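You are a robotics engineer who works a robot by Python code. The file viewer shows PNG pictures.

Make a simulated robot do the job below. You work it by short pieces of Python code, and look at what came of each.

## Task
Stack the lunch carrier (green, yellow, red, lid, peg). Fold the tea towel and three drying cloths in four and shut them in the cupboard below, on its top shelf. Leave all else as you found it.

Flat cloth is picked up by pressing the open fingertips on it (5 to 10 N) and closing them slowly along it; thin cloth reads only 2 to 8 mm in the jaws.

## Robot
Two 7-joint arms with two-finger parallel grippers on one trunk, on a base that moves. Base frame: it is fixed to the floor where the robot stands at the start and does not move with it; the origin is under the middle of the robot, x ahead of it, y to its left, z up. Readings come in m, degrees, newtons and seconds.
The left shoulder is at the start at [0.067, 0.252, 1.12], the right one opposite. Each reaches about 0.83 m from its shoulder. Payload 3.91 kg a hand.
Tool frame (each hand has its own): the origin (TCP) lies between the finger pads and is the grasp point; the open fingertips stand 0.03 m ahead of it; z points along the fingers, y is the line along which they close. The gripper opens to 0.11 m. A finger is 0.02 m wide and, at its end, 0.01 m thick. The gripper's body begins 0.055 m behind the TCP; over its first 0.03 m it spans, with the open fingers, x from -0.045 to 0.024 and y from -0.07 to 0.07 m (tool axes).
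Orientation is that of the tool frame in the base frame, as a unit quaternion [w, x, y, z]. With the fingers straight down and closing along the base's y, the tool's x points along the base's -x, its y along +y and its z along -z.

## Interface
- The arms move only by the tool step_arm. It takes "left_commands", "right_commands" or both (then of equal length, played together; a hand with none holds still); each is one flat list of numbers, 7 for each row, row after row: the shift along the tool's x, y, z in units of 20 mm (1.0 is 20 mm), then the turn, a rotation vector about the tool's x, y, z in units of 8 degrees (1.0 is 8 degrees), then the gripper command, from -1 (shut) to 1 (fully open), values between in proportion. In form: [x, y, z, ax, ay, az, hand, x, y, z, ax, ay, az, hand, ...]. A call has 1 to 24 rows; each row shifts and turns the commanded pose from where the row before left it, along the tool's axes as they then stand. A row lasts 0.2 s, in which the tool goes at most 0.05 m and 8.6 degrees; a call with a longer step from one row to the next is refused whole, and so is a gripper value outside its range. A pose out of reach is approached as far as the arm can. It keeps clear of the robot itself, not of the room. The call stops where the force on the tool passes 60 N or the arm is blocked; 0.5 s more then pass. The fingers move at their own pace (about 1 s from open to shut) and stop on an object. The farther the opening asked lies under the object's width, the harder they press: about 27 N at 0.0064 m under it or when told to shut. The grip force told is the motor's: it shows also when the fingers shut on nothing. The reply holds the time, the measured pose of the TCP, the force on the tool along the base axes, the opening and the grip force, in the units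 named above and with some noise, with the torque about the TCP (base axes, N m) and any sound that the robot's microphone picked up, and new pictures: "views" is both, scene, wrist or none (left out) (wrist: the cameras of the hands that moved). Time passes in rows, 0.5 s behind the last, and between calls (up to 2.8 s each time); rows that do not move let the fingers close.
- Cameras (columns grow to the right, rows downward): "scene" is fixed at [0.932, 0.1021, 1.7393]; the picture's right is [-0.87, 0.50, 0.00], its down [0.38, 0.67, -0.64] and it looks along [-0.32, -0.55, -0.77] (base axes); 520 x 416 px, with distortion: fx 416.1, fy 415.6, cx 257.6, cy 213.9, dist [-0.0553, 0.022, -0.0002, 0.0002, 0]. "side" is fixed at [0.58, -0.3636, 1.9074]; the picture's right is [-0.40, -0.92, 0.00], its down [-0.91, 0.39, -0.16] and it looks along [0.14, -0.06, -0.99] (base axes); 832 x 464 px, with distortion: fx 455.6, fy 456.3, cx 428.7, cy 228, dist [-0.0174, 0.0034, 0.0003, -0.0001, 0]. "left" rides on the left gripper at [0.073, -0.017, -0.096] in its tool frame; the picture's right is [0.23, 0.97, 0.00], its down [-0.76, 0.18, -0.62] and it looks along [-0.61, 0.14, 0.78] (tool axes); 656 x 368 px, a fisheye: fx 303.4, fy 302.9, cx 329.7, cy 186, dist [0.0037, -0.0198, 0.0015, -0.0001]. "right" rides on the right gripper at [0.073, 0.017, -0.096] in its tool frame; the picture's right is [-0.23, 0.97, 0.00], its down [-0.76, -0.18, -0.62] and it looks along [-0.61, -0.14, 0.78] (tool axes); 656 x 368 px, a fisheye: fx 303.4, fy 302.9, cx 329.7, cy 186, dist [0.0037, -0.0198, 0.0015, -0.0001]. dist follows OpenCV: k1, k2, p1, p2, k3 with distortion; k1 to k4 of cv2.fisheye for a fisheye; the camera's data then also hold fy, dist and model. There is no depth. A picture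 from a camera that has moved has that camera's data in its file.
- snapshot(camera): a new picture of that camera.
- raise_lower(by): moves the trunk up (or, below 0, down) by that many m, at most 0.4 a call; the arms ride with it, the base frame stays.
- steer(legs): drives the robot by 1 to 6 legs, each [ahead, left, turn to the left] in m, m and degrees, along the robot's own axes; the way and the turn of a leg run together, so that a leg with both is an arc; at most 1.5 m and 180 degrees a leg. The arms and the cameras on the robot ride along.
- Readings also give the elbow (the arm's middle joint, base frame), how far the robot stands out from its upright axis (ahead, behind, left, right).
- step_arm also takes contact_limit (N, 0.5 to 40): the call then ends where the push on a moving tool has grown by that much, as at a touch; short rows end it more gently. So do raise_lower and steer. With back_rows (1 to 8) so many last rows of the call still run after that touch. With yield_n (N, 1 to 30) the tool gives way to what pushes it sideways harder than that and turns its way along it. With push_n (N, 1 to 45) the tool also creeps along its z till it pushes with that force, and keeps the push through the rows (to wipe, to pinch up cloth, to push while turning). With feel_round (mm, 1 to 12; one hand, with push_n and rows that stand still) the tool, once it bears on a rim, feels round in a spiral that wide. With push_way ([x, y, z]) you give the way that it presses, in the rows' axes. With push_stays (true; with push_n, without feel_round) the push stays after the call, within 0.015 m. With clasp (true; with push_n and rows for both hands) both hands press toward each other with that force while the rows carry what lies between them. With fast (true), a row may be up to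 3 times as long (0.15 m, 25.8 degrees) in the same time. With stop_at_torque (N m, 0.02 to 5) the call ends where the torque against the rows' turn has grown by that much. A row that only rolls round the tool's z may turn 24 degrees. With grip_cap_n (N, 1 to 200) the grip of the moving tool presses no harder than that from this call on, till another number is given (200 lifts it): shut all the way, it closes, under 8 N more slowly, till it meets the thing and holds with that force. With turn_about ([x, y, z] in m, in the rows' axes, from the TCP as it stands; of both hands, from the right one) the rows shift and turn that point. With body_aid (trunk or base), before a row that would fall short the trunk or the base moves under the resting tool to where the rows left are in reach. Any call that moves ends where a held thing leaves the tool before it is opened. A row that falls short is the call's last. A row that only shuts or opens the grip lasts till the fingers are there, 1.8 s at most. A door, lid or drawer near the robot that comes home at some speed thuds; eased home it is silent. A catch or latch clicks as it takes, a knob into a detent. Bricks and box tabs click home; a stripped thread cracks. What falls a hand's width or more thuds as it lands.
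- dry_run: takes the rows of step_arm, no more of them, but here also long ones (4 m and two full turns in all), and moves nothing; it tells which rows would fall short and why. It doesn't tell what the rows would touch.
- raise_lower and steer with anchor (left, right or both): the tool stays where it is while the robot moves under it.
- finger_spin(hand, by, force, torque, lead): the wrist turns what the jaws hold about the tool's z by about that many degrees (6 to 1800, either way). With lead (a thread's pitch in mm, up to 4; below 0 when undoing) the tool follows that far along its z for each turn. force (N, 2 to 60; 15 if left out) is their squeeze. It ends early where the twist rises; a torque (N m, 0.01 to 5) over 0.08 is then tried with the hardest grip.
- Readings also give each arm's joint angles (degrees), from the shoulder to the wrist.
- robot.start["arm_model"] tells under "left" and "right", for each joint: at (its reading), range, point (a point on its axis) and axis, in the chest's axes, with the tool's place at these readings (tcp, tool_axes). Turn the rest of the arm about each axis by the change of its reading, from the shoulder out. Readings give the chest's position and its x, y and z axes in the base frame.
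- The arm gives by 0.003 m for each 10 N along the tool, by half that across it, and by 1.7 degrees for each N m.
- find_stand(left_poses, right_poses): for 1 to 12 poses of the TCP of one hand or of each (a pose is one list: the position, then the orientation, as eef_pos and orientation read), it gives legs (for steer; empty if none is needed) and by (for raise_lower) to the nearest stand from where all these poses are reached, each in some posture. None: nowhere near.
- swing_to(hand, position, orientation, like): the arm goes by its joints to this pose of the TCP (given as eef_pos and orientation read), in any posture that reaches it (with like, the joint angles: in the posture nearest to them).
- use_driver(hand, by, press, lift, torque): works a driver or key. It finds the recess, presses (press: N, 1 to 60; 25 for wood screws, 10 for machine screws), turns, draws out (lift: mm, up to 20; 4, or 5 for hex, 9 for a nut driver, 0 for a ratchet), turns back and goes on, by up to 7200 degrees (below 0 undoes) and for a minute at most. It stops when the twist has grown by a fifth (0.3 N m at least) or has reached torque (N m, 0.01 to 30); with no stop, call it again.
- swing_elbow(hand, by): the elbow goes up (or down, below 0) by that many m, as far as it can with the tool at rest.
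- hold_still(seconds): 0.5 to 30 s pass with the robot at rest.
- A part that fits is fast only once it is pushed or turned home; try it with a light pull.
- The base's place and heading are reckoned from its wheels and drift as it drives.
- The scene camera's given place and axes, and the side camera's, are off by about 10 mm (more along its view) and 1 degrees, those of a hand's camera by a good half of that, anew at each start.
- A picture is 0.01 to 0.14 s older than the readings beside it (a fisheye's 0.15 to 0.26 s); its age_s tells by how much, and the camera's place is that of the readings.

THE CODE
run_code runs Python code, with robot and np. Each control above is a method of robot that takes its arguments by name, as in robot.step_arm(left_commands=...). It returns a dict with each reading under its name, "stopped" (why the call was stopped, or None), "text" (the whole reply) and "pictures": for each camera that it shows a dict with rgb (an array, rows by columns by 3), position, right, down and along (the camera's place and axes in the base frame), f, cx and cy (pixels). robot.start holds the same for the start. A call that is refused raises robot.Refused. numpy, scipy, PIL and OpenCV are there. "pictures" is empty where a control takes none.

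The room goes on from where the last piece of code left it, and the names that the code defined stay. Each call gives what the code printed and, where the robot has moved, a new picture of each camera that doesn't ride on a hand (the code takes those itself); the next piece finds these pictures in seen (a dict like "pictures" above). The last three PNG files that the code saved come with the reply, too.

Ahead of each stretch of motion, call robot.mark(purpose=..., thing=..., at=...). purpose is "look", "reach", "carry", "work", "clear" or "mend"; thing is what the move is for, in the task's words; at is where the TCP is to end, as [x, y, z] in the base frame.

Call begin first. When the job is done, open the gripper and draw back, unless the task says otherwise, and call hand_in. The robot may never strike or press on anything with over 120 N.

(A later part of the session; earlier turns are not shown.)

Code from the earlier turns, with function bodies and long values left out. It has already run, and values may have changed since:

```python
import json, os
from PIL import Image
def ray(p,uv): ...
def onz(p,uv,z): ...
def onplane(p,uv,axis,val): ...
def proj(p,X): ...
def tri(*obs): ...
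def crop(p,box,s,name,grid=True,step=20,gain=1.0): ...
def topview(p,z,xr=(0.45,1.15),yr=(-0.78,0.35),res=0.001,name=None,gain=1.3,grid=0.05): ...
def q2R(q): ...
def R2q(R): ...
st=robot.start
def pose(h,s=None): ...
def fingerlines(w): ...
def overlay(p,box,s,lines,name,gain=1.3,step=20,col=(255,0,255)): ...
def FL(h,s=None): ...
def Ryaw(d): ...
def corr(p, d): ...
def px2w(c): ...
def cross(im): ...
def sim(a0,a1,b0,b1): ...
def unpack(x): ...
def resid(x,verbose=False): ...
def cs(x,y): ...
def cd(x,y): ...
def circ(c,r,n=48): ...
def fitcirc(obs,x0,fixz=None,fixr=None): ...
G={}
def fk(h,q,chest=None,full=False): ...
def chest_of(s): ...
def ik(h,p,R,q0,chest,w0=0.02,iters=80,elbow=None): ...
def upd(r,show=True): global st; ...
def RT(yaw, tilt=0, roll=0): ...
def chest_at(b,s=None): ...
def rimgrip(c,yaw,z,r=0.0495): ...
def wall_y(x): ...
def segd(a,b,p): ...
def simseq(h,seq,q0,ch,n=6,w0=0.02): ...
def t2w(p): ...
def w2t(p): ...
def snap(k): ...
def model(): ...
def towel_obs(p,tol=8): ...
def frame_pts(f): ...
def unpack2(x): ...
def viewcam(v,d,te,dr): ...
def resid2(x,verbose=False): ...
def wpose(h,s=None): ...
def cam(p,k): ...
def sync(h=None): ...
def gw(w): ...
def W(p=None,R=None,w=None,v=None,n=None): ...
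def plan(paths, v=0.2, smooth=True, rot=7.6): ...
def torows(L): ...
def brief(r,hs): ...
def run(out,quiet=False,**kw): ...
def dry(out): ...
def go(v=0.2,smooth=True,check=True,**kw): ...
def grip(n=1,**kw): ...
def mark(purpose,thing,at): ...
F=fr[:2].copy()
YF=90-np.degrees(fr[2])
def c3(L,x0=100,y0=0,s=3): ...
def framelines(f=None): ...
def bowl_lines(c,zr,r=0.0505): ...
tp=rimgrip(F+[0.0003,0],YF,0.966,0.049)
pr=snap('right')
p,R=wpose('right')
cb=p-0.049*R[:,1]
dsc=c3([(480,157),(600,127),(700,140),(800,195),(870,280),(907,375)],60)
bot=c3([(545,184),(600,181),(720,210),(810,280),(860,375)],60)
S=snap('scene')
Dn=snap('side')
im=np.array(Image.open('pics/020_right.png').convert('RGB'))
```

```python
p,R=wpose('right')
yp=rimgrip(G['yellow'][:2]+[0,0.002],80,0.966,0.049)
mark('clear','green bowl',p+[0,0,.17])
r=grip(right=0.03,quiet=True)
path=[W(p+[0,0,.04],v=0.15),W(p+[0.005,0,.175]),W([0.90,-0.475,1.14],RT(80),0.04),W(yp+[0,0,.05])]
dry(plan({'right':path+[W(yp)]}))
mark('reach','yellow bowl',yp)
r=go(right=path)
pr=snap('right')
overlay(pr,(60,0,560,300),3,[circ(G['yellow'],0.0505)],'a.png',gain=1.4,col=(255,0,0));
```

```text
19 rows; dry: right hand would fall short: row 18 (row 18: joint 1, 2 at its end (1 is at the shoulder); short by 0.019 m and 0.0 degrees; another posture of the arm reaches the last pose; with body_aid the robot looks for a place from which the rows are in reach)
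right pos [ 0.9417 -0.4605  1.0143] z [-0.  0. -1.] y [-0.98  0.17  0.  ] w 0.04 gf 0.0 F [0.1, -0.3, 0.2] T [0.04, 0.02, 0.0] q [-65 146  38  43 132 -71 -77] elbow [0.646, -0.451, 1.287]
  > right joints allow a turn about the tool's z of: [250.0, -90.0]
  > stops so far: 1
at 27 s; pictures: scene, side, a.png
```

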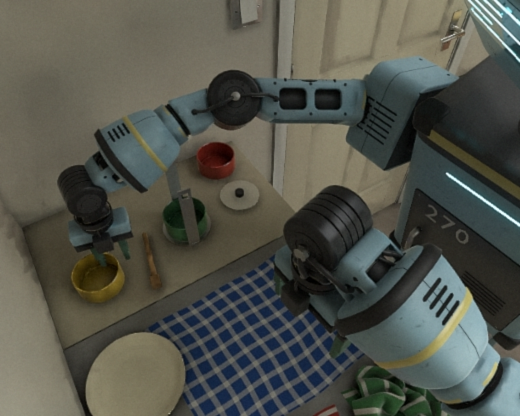

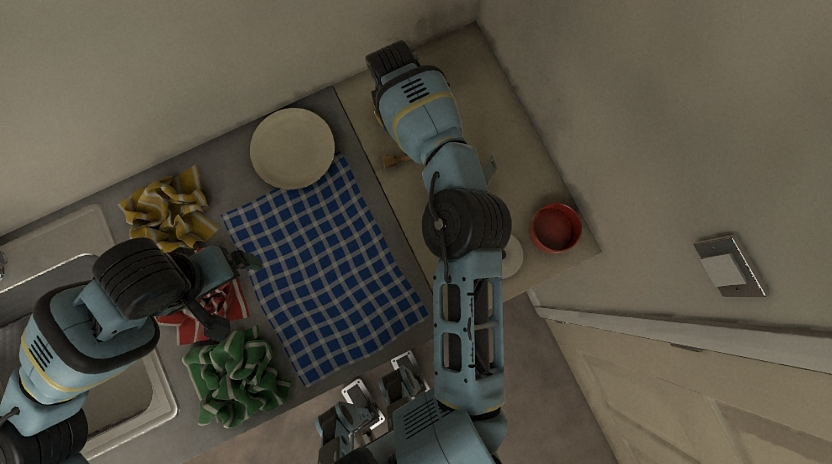

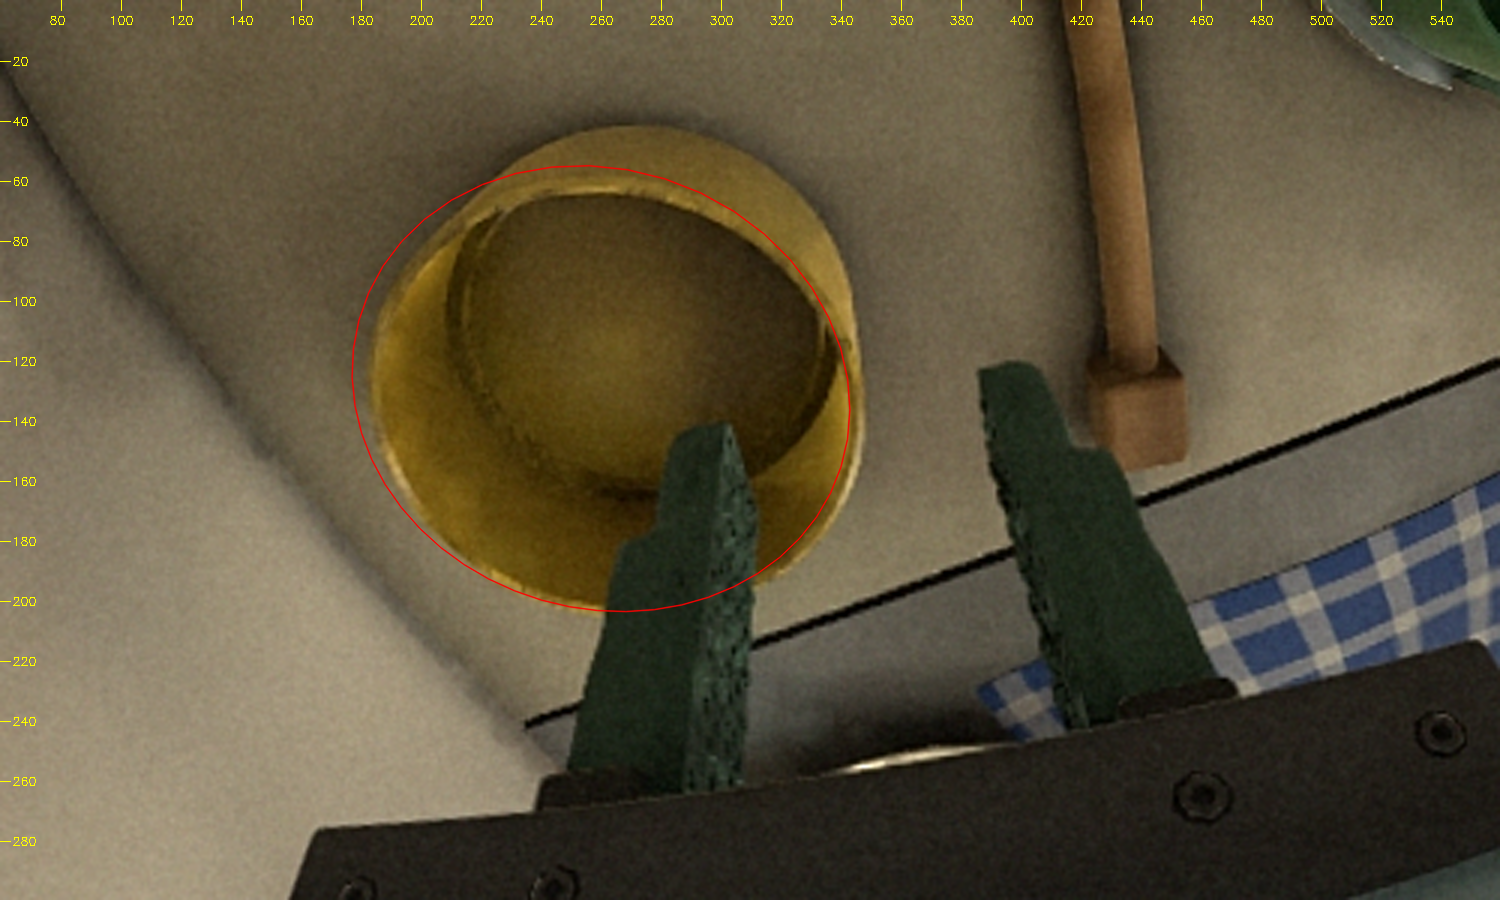

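```python
rim=c3([(371,380),(400,280),(480,208),(600,183),(730,212),(830,305),(865,420),(835,510),(770,580),(590,610),(480,565),(400,480)],60)
for z in (0.956,0.958,0.96): print(z,fitcirc([(pr,rim)],G['yellow'],fixz=z))
```

```text
0.956 (array([ 0.9895, -0.467 ,  0.9597,  0.0507]), np.float64(0.38440964116340076))
0.958 (array([ 0.9886, -0.4679,  0.9597,  0.0501]), np.float64(0.37947137331105796))
0.96 (array([ 0.9877, -0.4687, -0.4988,  0.0494]), np.float64(0.37453310548398605))
at 27 s; pictures: none, as the robot has not moved
```

```python
yp=rimgrip([0.9882,-0.4683],80,0.966,0.049)
mark('reach','yellow bowl',yp)
r=upd(robot.raise_lower(by=-0.035),False); sync(); brief(r,['right']); print(st['chest position'],st['chest axes'])
r=go(right=[W(yp,RT(80),0.03,v=0.06)])
r=grip(right=0.0,n=2)
```

```text
right pos [ 0.9413 -0.4606  0.9804] z [-0.  0. -1.] y [-0.98  0.17  0.  ] w 0.04 gf 0.1 F [0.2, -0.5, -0.3] T [0.08, 0.04, 0.0] q [-56 138  50  55 117 -73 -69] elbow [0.6471, -0.489, 1.251]
  > stops so far: 1
[0.3197, -0.0639, 1.2099] [[0.9392, 0.108, -0.326], [-0.1142, 0.9935, -0.0001], [0.3239, 0.0373, 0.9454]]
right pos [ 0.9401 -0.4601  0.9657] z [-0.  0. -1.] y [-0.98  0.17  0.  ] w 0.0302 gf 0.0 F [0.0, -0.2, -0.1] T [0.04, -0.01, 0.0] q [-58 138  50  56 117 -71 -68] elbow [0.648, -0.4891, 1.2451]
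  > right joints allow a turn about the tool's z of: [250.0, -100.0]
  > stops so far: 1
right pos [ 0.9401 -0.4602  0.9659] z [ 0.  0. -1.] y [-0.98  0.17  0.  ] w 0.0031 gf 27.2 F [0.0, -0.6, 0.1] T [0.03, -0.02, -0.03] q [-58 138  50  56 117 -71 -68] elbow [0.648, -0.4901, 1.2449]
  > left_mean force: [0.43, -0.29, -0.53]
  > right_mean force: [0.02, -0.35, 0.04]
  > right joints allow a turn about the tool's z of: [250.0, -100.0]
  > stops so far: 1
at 30 s; pictures: scene, side
```

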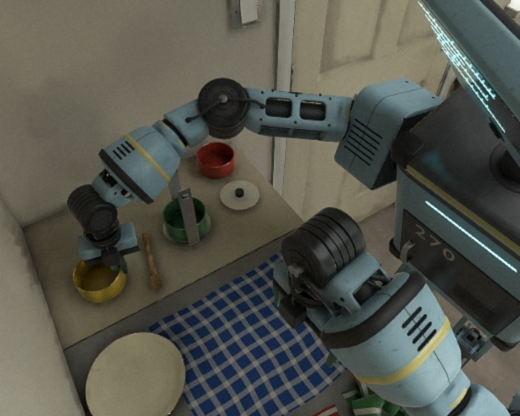

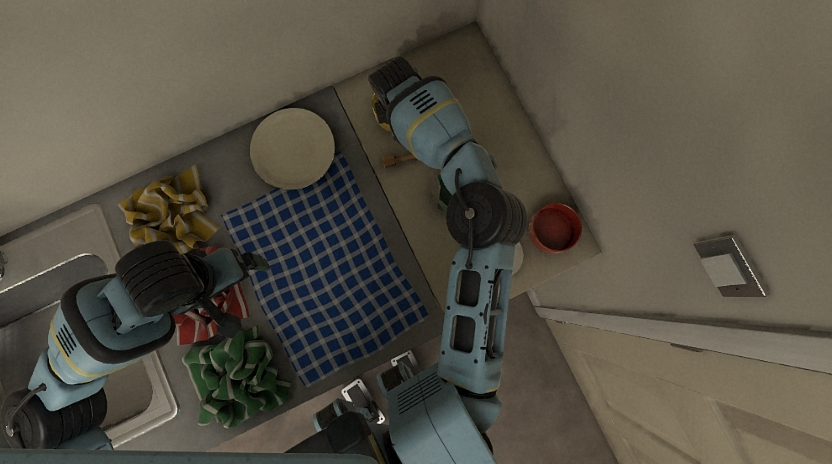

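```python
tp=rimgrip(F,YF,1.022,0.049)
mark('carry','yellow bowl',tp)
r=go(right=[W(yp+[-.002,0,.03],v=0.12),W([0.865,-0.48,1.178],RT(82)),W([*tp[:2],1.176],RT(YF))])
pr=snap('right'); p,R=wpose('right'); cb=p-0.049*R[:,1]
overlay(pr,(60,0,560,300),3,framelines()+bowl_lines(cb,p[2]-0.0075),'a.png',gain=1.4,col=(255,0,0));
```

```text
right pos [ 0.7091 -0.5168  1.1762] z [-0.01  0.   -1.  ] y [-1.    0.09  0.01] w 0.0031 gf 27.1 F [0.2, -0.2, -1.2] T [0.04, 0.1, 0.0] q [  -2   98   45  106  105 -110  -55] elbow [0.4488, -0.6317, 1.258]
  > right joints allow a turn about the tool's z of: [220.0, -110.0]
  > stops so far: 1
at 33 s; pictures: scene, side, a.png
```

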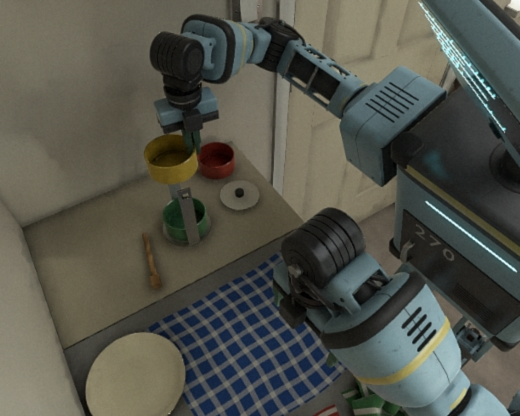

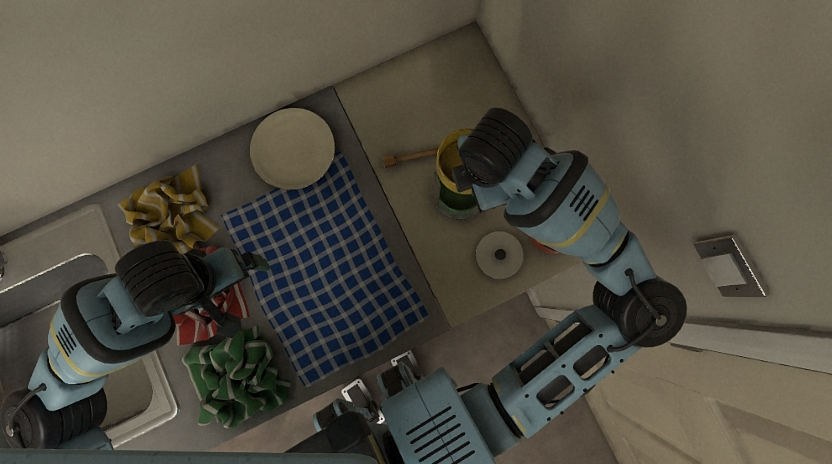

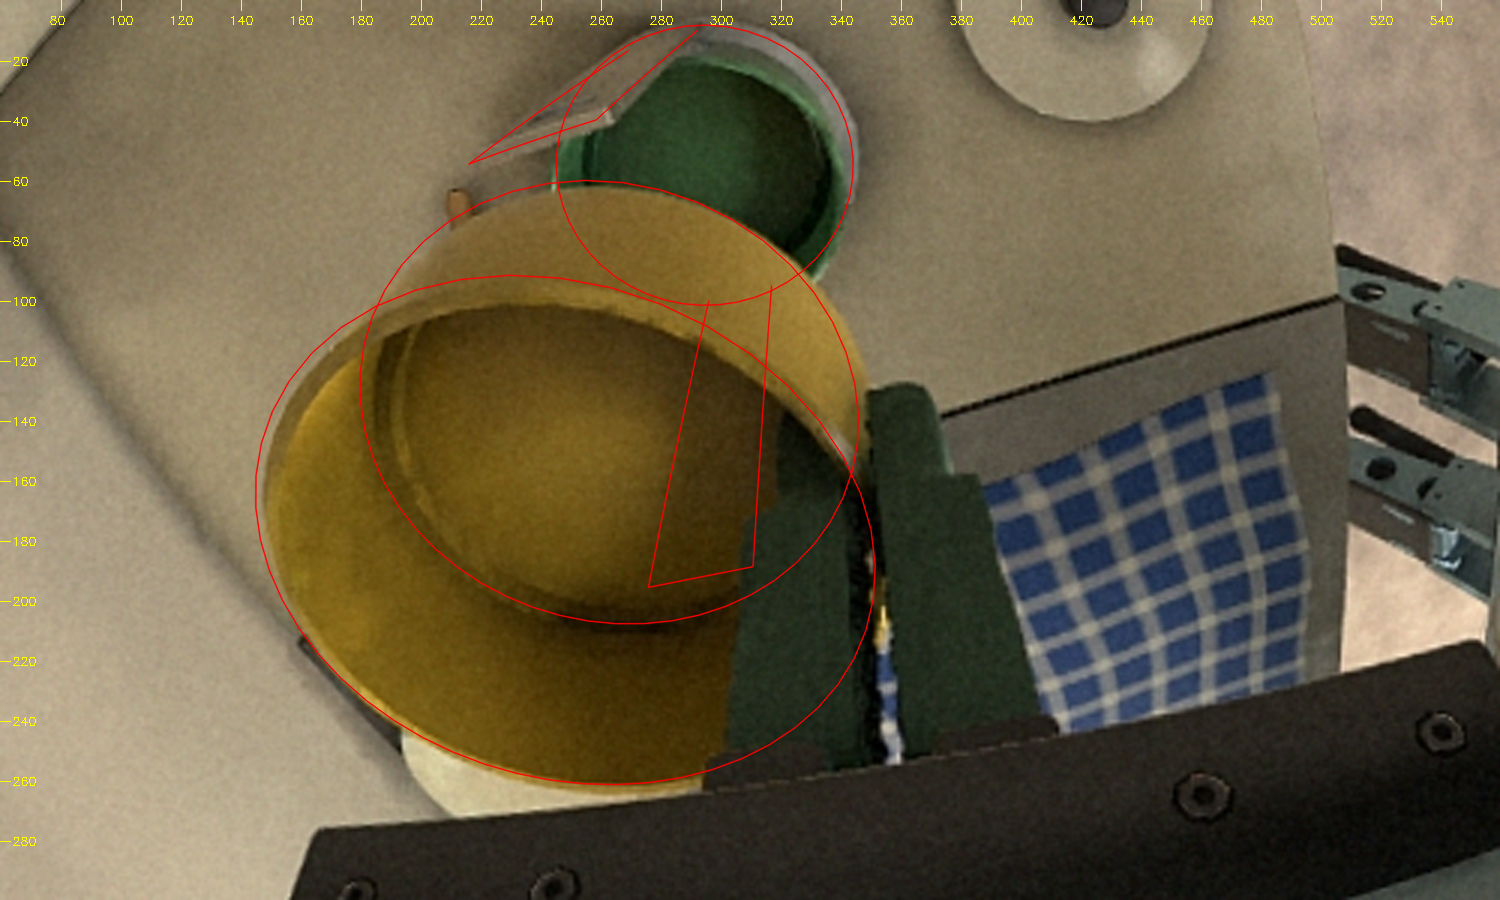

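```python
txy=[0.7085,-0.5170]
mark('carry','yellow bowl',[*txy,1.022])
r=go(right=[W([*txy,1.148],RT(YF),v=0.05)],contact_limit=5,smooth=False)
if not r['stopped']:
    r=go(right=[W([*txy,1.036],v=0.13)])
    pr=snap('right'); p,R=wpose('right'); cb=p-0.049*R[:,1]
    overlay(pr,(60,0,560,300),3,framelines()+bowl_lines(F,0.968)[:1],'a.png',gain=1.4,col=(255,0,0));
```

```text
right pos [ 0.7092 -0.5171  1.1481] z [-0.01  0.   -1.  ] y [-1.    0.09  0.01] w 0.0031 gf 27.4 F [0.1, -0.3, -1.2] T [0.05, 0.08, 0.0] q [  -4   96   43  109  102 -108  -55] elbow [0.4451, -0.6351, 1.2429]
  > right joints allow a turn about the tool's z of: [220.0, -110.0]
  > stops so far: 1
right pos [ 0.7094 -0.5176  1.0361] z [-0.01  0.   -1.  ] y [-1.    0.09  0.01] w 0.0031 gf 26.7 F [0.2, -0.3, -0.9] T [0.04, 0.09, 0.0] q [-10  89  34 114  91 -95 -55] elbow [0.4321, -0.6397, 1.1999]
  > right joints allow a turn about the tool's z of: [220.0, -110.0]
  > stops so far: 1
at 37 s; pictures: scene, side, a.png
```

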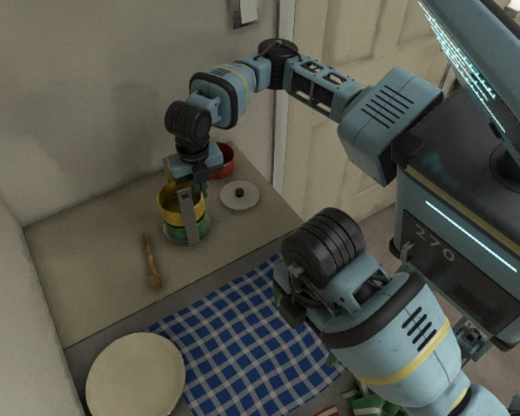

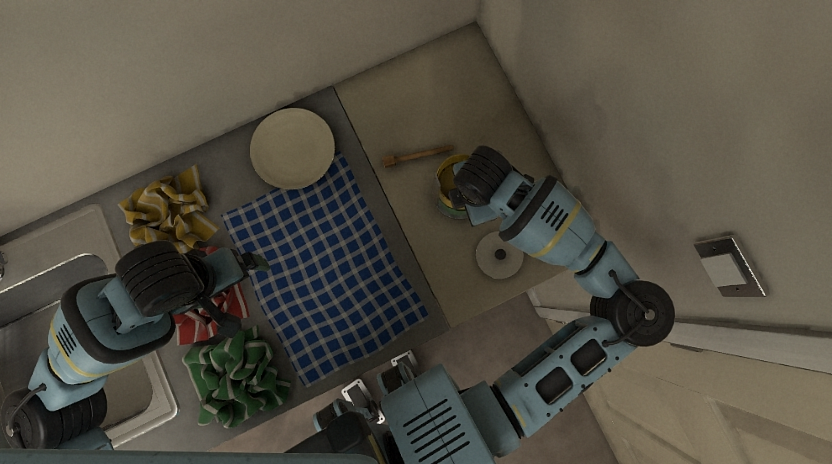

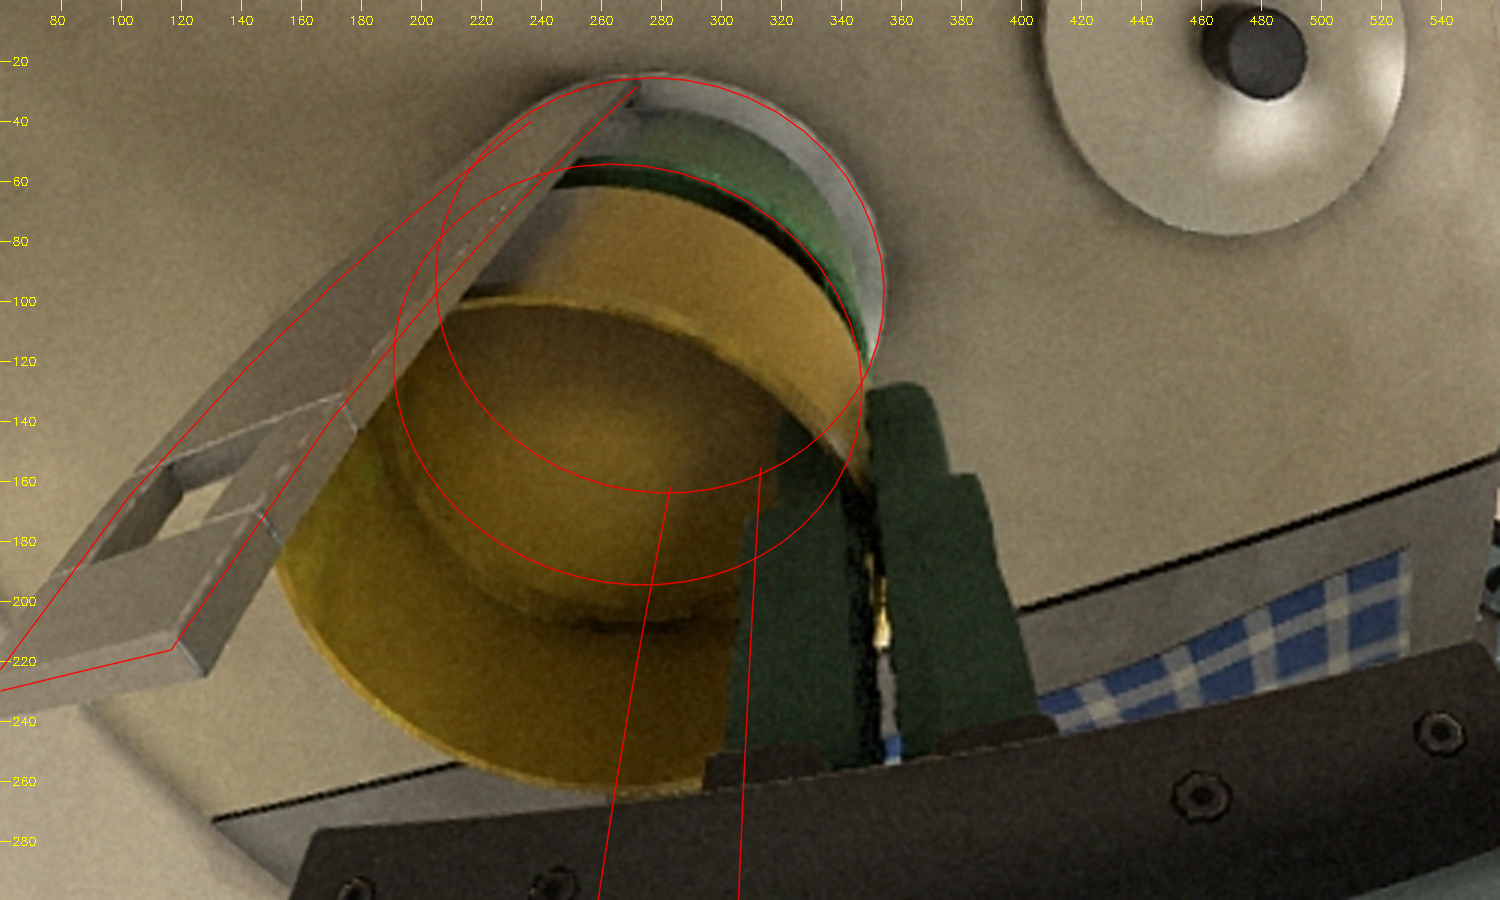

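```python
txy=[0.7076,-0.5177]
r=go(right=[W([*txy,1.030],RT(YF),v=0.03),W([*txy,1.014],v=0.012)],contact_limit=4,smooth=False)
pr=snap('right')
crop(pr,(60,0,560,300),3,'a.png',gain=1.4)
S=snap('scene'); overlay(S,(150,165,225,255),12,bowl_lines(F,1.0155)[:1],'b.png',gain=1.7,step=10,col=(255,0,0));
```

```text
right pos [ 0.7081 -0.5178  1.0191] z [ 0. -0. -1.] y [-1.    0.09 -0.  ] w 0.0031 gf 26.9 F [0.1, -0.1, 0.0] T [-0.03, -0.04, 0.0] q [-11  88  32 115  89 -93 -55] elbow [0.429, -0.6411, 1.193]
  > right joints allow a turn about the tool's z of: [220.0, -110.0]
  > stops so far: 1
  > stopped in row 9 (right hand): the force on the tool changed by as much as was asked; the commanded pose now lies on the row's line, as far along as the tool got
at 39 s; pictures: scene, side, a.png, b.png
```

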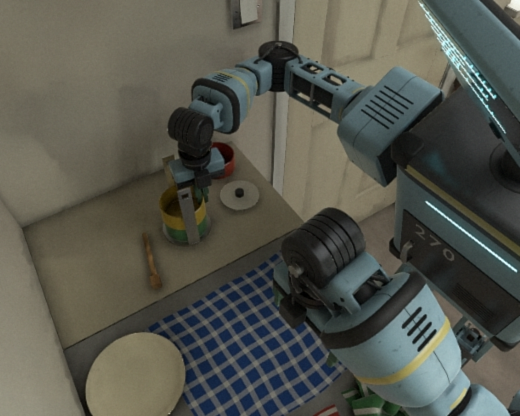

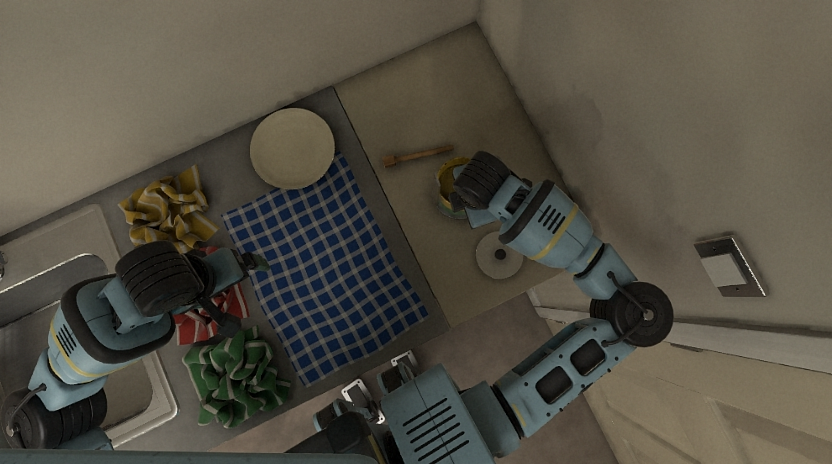

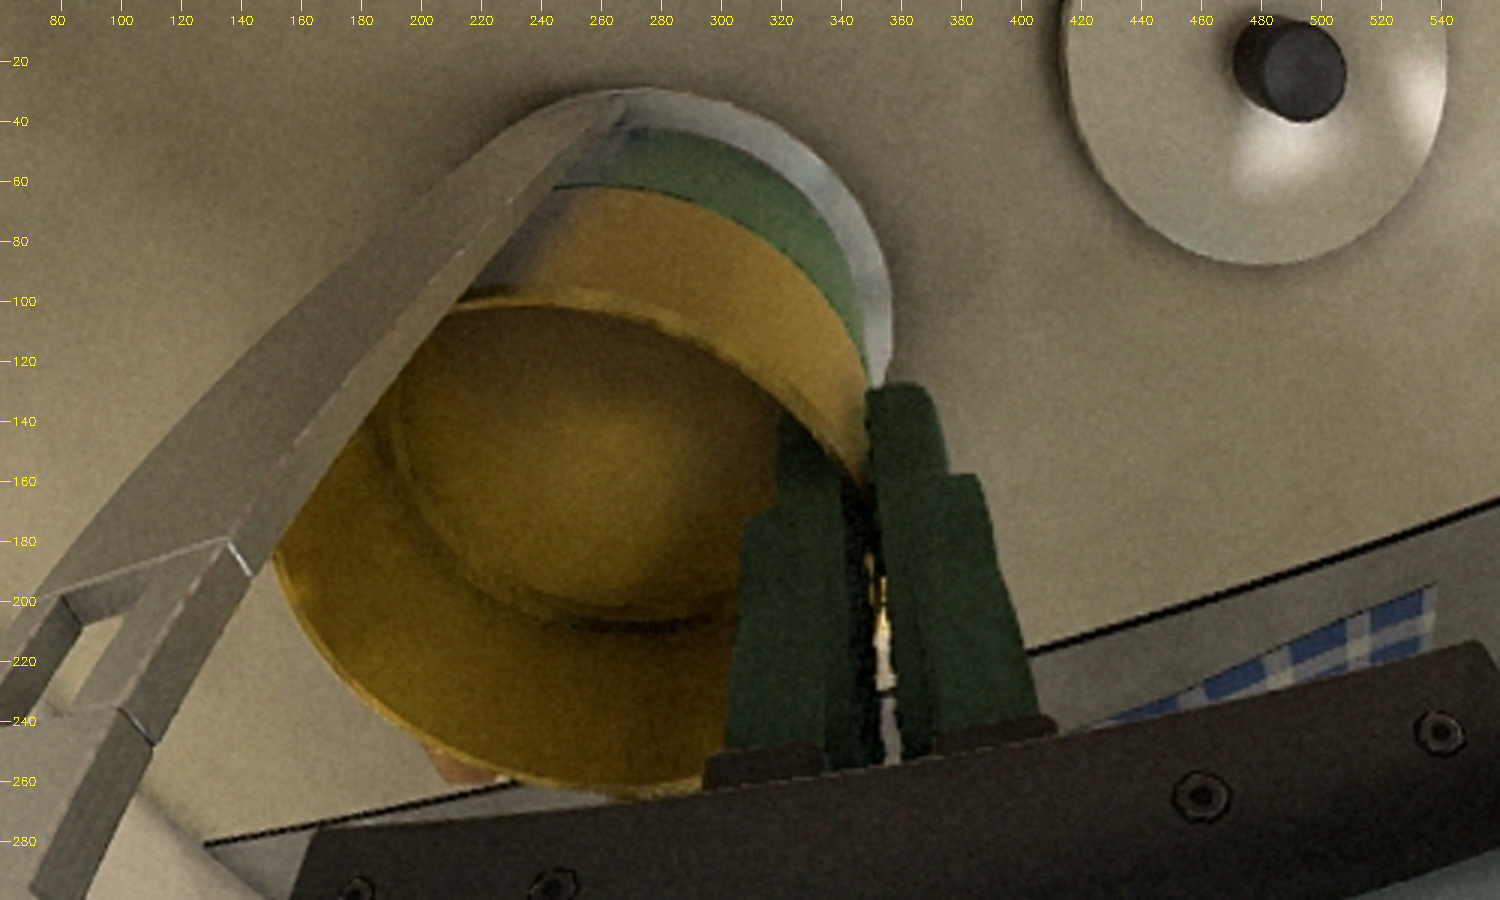

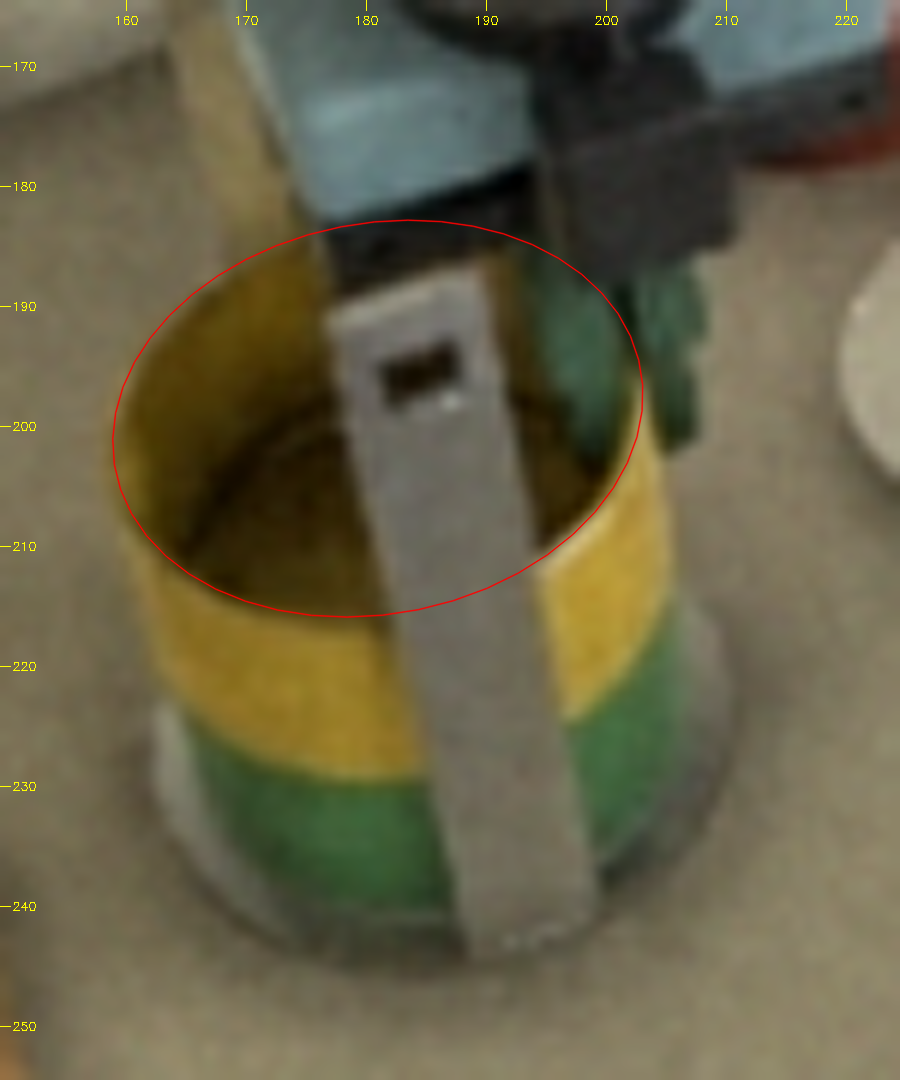

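```python
p,R=wpose('right')
rp=rimgrip(G['red'],45,0.966,0.049)
mark('clear','yellow bowl',p+[0,0,.05])
r=grip(right=0.03,quiet=True)
path=[W(p+[0,0,.055],v=0.13),W([0.635,-0.525,1.08],RT(80),0.04),W(rp+[0,0,.09],RT(45)),W(rp+[0,0,.05],v=0.13)]
dry(plan({'right':path+[W(rp)]}))
mark('reach','red bowl',rp)
r=go(right=path)
pr=snap('right')
overlay(pr,(60,0,560,300),3,[circ(G['red'],0.0505)],'a.png',gain=1.4,col=(255,0,0));
```

```text
16 rows; dry: every row is in reach
right pos [ 0.5654 -0.6398  1.0164] z [-0.01  0.01 -1.  ] y [-0.71  0.7   0.01] w 0.0396 gf 0.0 F [0.2, -0.4, 0.0] T [0.06, 0.03, 0.01] q [ -46   58   78  118   83 -105  -42] elbow [0.2691, -0.6241, 1.135]
  > right joints allow a turn about the tool's z of: [210.0, -130.0]
  > stops so far: 1
at 43 s; pictures: scene, side, a.png
```

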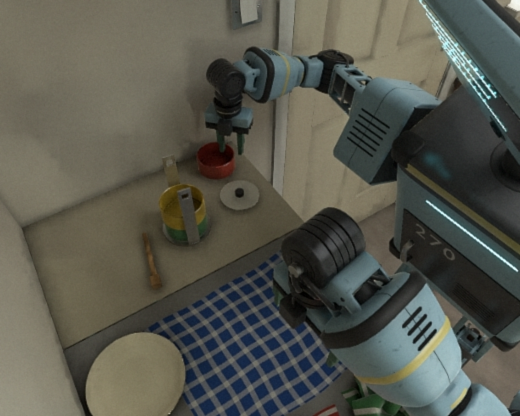

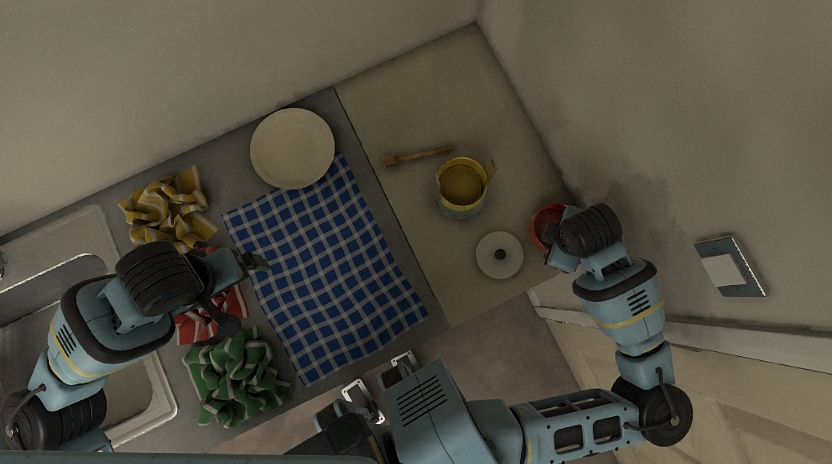

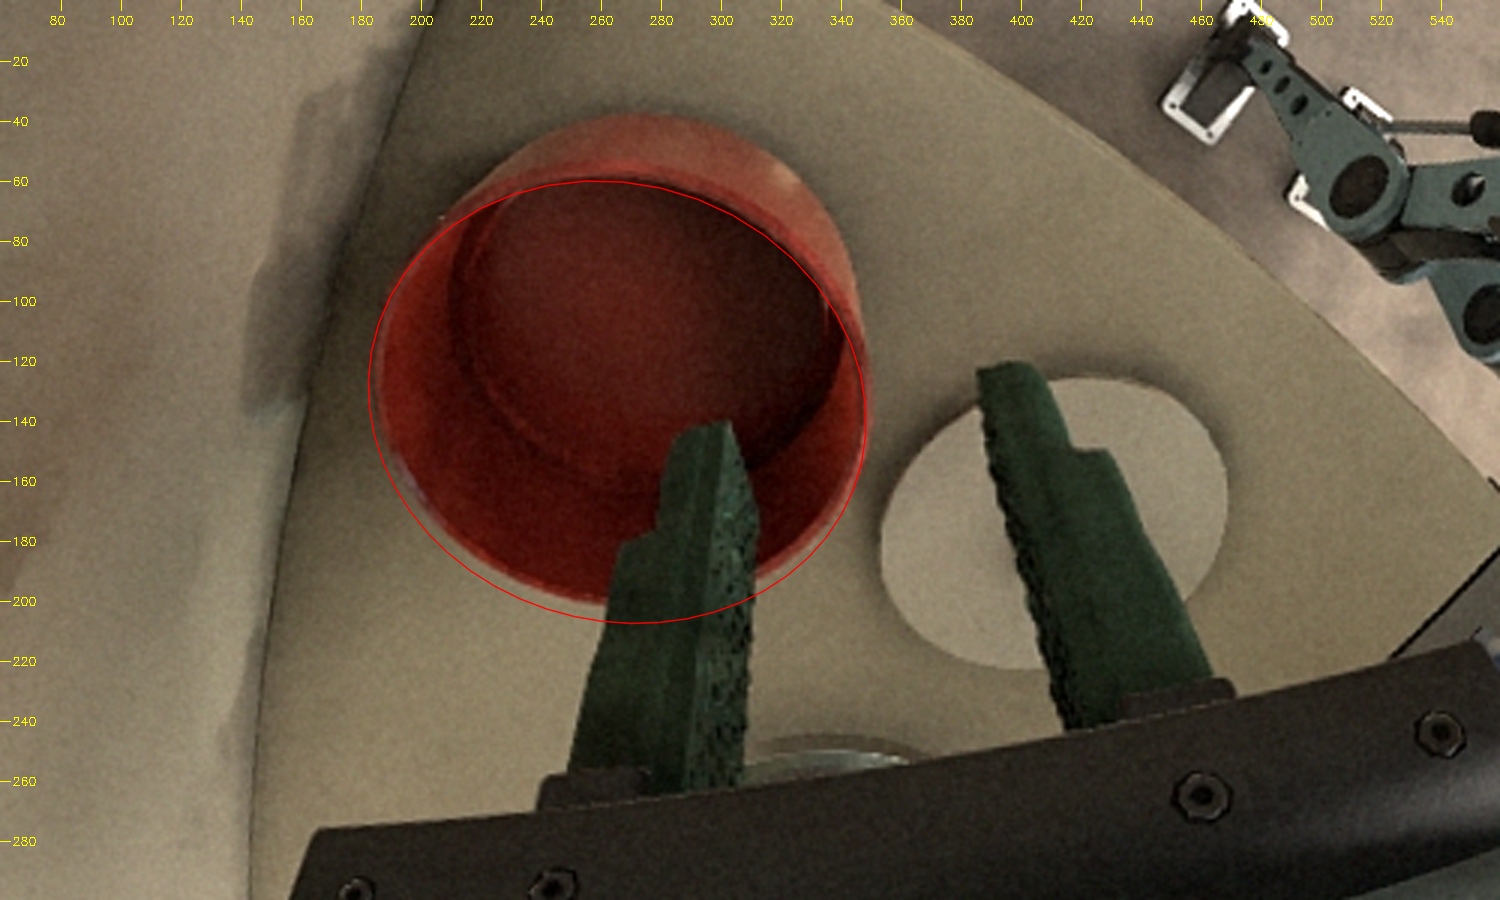

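```python
rim=c3([(377,370),(400,265),(480,195),(600,162),(730,192),(835,290),(872,400),(840,510),(770,585),(590,613),(480,570),(405,485)],60)
for z in (0.958,0.96,0.962): print(z,fitcirc([(pr,rim)],G['red'],fixz=z))
c,e=fitcirc([(pr,rim)],G['red'],fixz=0.961)
rp=rimgrip(c,45,0.967,0.049)
assert np.linalg.norm(c[:2]-G['red'][:2])<0.006
mark('reach','red bowl',rp)
r=go(right=[W(rp,RT(45),0.03,v=0.1)])
r=grip(right=0.0,n=2)
```

```text
0.958 (array([ 0.599 , -0.6732,  0.9618,  0.0519]), np.float64(0.7705566442243057))
0.96 (array([ 0.5978, -0.6734,  0.9619,  0.0513]), np.float64(0.7606891027776937))
0.962 (array([ 0.5966, -0.6736,  0.9618,  0.0506]), np.float64(0.7508215613312835))
right pos [ 0.5631 -0.6397  0.9676] z [-0.01  0.01 -1.  ] y [-0.71  0.7   0.01] w 0.0295 gf 0.0 F [-0.1, -0.4, 0.0] T [0.05, -0.01, 0.0] q [-46  56  70 117  79 -98 -43] elbow [0.2602, -0.6189, 1.1269]
  > right joints allow a turn about the tool's z of: [220.0, -130.0]
  > stops so far: 1
right pos [ 0.5629 -0.6399  0.9679] z [-0.  0. -1.] y [-0.71  0.71  0.  ] w 0.0032 gf 26.4 F [-0.7, -1.0, 1.0] T [-0.08, -0.1, -0.07] q [-46  56  70 118  78 -98 -43] elbow [0.2602, -0.6189, 1.1269]
  > left_mean force: [0.17, -0.35, -0.11]
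  > right_mean force: [-0.2, -0.53, 0.41]
  > right joints allow a turn about the tool's z of: [220.0, -130.0]
  > stops so far: 1
at 45 s; pictures: scene, side
```

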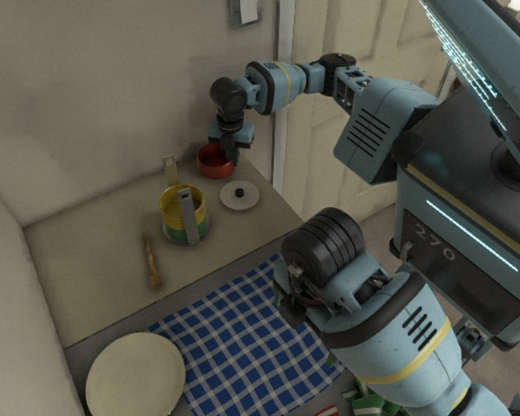

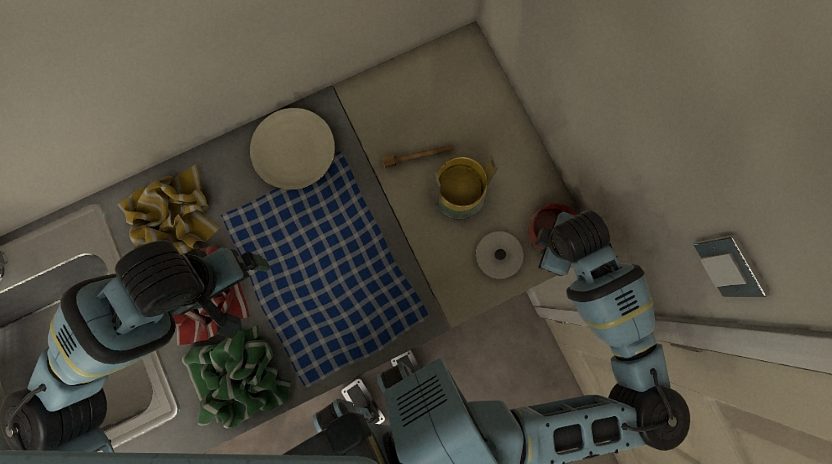

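```python
txy=[0.7076,-0.5172]
mark('carry','red bowl',[*txy,1.065])
r=go(right=[W(rp+[0,0.002,.03],v=0.12),W([0.61,-0.575,1.172],RT(66)),W([*txy,1.174],RT(YF))])
pr=snap('right'); p,R=wpose('right'); cb=p-0.049*R[:,1]
overlay(pr,(60,0,560,300),3,framelines()+bowl_lines(cb,p[2]-0.0075)+bowl_lines(F,1.013)[:1],'a.png',gain=1.4,col=(255,255,0));
```

```text
Traceback (most recent call last):
  File "code36", line 4, in <module>
    r=go(right=[W(rp+[0,0.002,.03],v=0.12),W([0.61,-0.575,1.172],RT(66)),W([*txy,1.174],RT(YF))])
  File "code17", line 84, in go
    if 'would fall short' in t: raise RuntimeError(t)
                                ^^^^^^^^^^^^^^^^^^^^^
RuntimeError: right hand would fall short: row 8, 9 (row 8: joint 1, 6 at its end (1 is at the shoulder); short by 0.012 m and 2.0 degrees; another posture of the arm reaches the last pose; with body_aid the robot looks for a place from which the rows are in reach)
at 45 s; pictures: scene, side
```

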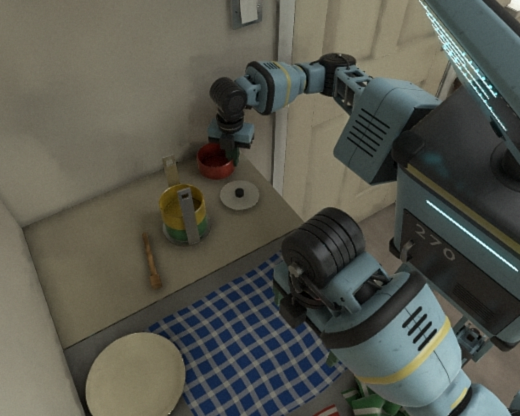

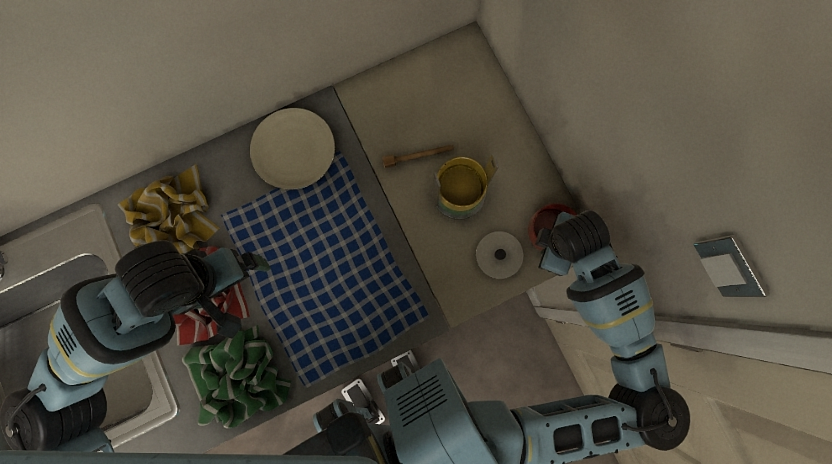

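```python
u=RT(YF)[:,1]
fp=np.array([*txy,1.086])
mark('carry','red bowl',[*txy,1.065])
path=[W(rp+[0,0.002,.03],v=0.12),W([0.595,-0.555,1.08],RT(76)),W(fp+0.075*u,RT(YF)),W(fp+0.045*u,v=0.1)]
dry(plan({'right':path+[W(fp),W(fp-[0,0,.02])]}))
r=go(right=path)
pr=snap('right'); p,R=wpose('right'); cb=p-0.049*R[:,1]
overlay(pr,(60,0,560,300),3,framelines()+bowl_lines(cb,p[2]-0.0075)+bowl_lines(F,1.013)[:1],'a.png',gain=1.4,col=(255,255,0));
```

```text
16 rows; dry: every row is in reach
right pos [ 0.6635 -0.5139  1.0863] z [-0.01  0.   -1.  ] y [-1.    0.09  0.01] w 0.0032 gf 27.3 F [0.0, -0.3, -1.6] T [0.05, 0.06, 0.01] q [ -42   84   78  121   96 -106  -52] elbow [0.402, -0.645, 1.1929]
  > right joints allow a turn about the tool's z of: [220.0, -120.0]
  > stops so far: 1
at 48 s; pictures: scene, side, a.png
```

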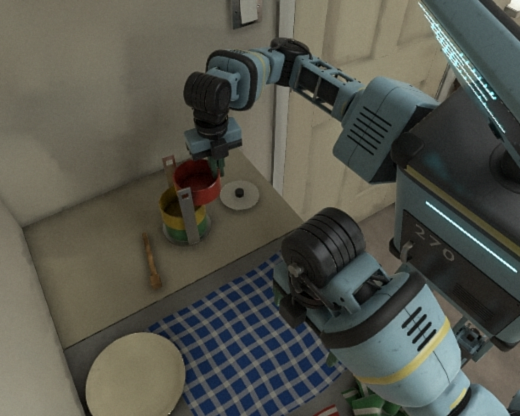

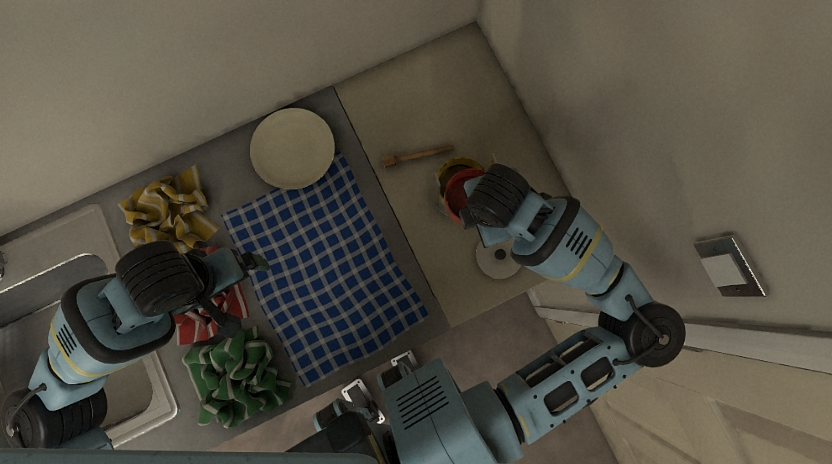

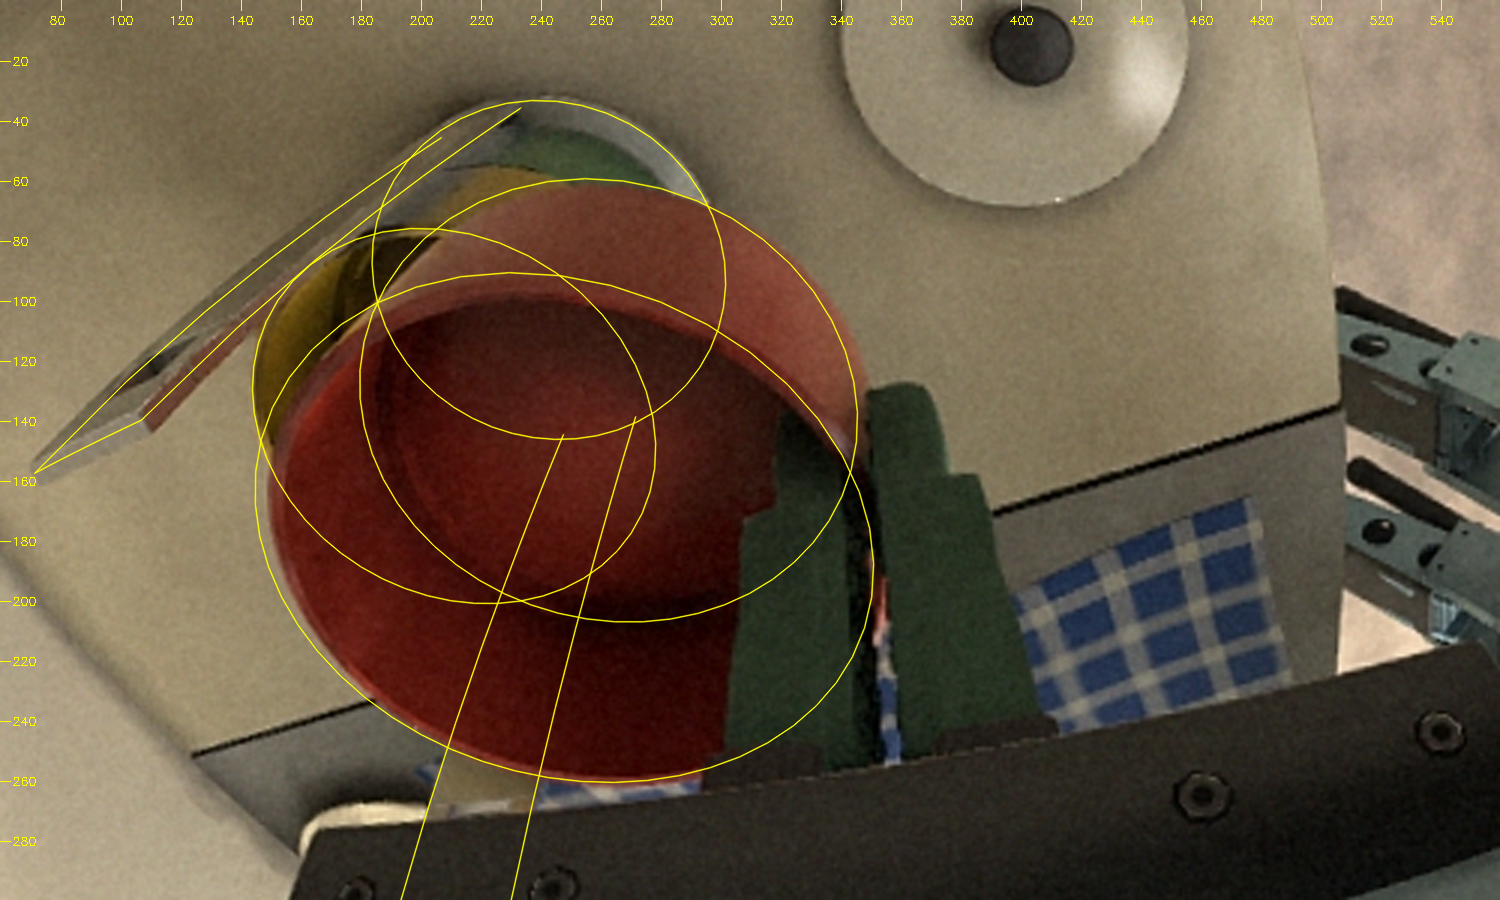

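```python
txy=[0.7075,-0.5165]
mark('carry','red bowl',[*txy,1.065])
r=go(right=[W([*txy,1.082],RT(YF),v=0.05),W([*txy,1.074],v=0.03),W([*txy,1.059],v=0.012)],contact_limit=4,smooth=False)
pr=snap('right')
crop(pr,(60,0,560,300),3,'a.png',gain=1.4)
S=snap('scene'); overlay(S,(145,150,225,255),11,bowl_lines(F,1.058)[:1],'b.png',gain=1.7,step=10,col=(255,255,0));
```

```text
right pos [ 0.7082 -0.517   1.0658] z [ 0. -0. -1.] y [-1.    0.09 -0.  ] w 0.0032 gf 27.1 F [0.2, -0.1, 0.5] T [0.03, -0.01, 0.01] q [-44  90  73 114  94 -99 -55] elbow [0.4329, -0.64, 1.2069]
  > right joints allow a turn about the tool's z of: [220.0, -110.0]
  > stops so far: 1
  > stopped in row 14 (right hand): the force on the tool changed by as much as was asked; the commanded pose now lies on the row's line, as far along as the tool got
at 52 s; pictures: scene, side, a.png, b.png
```

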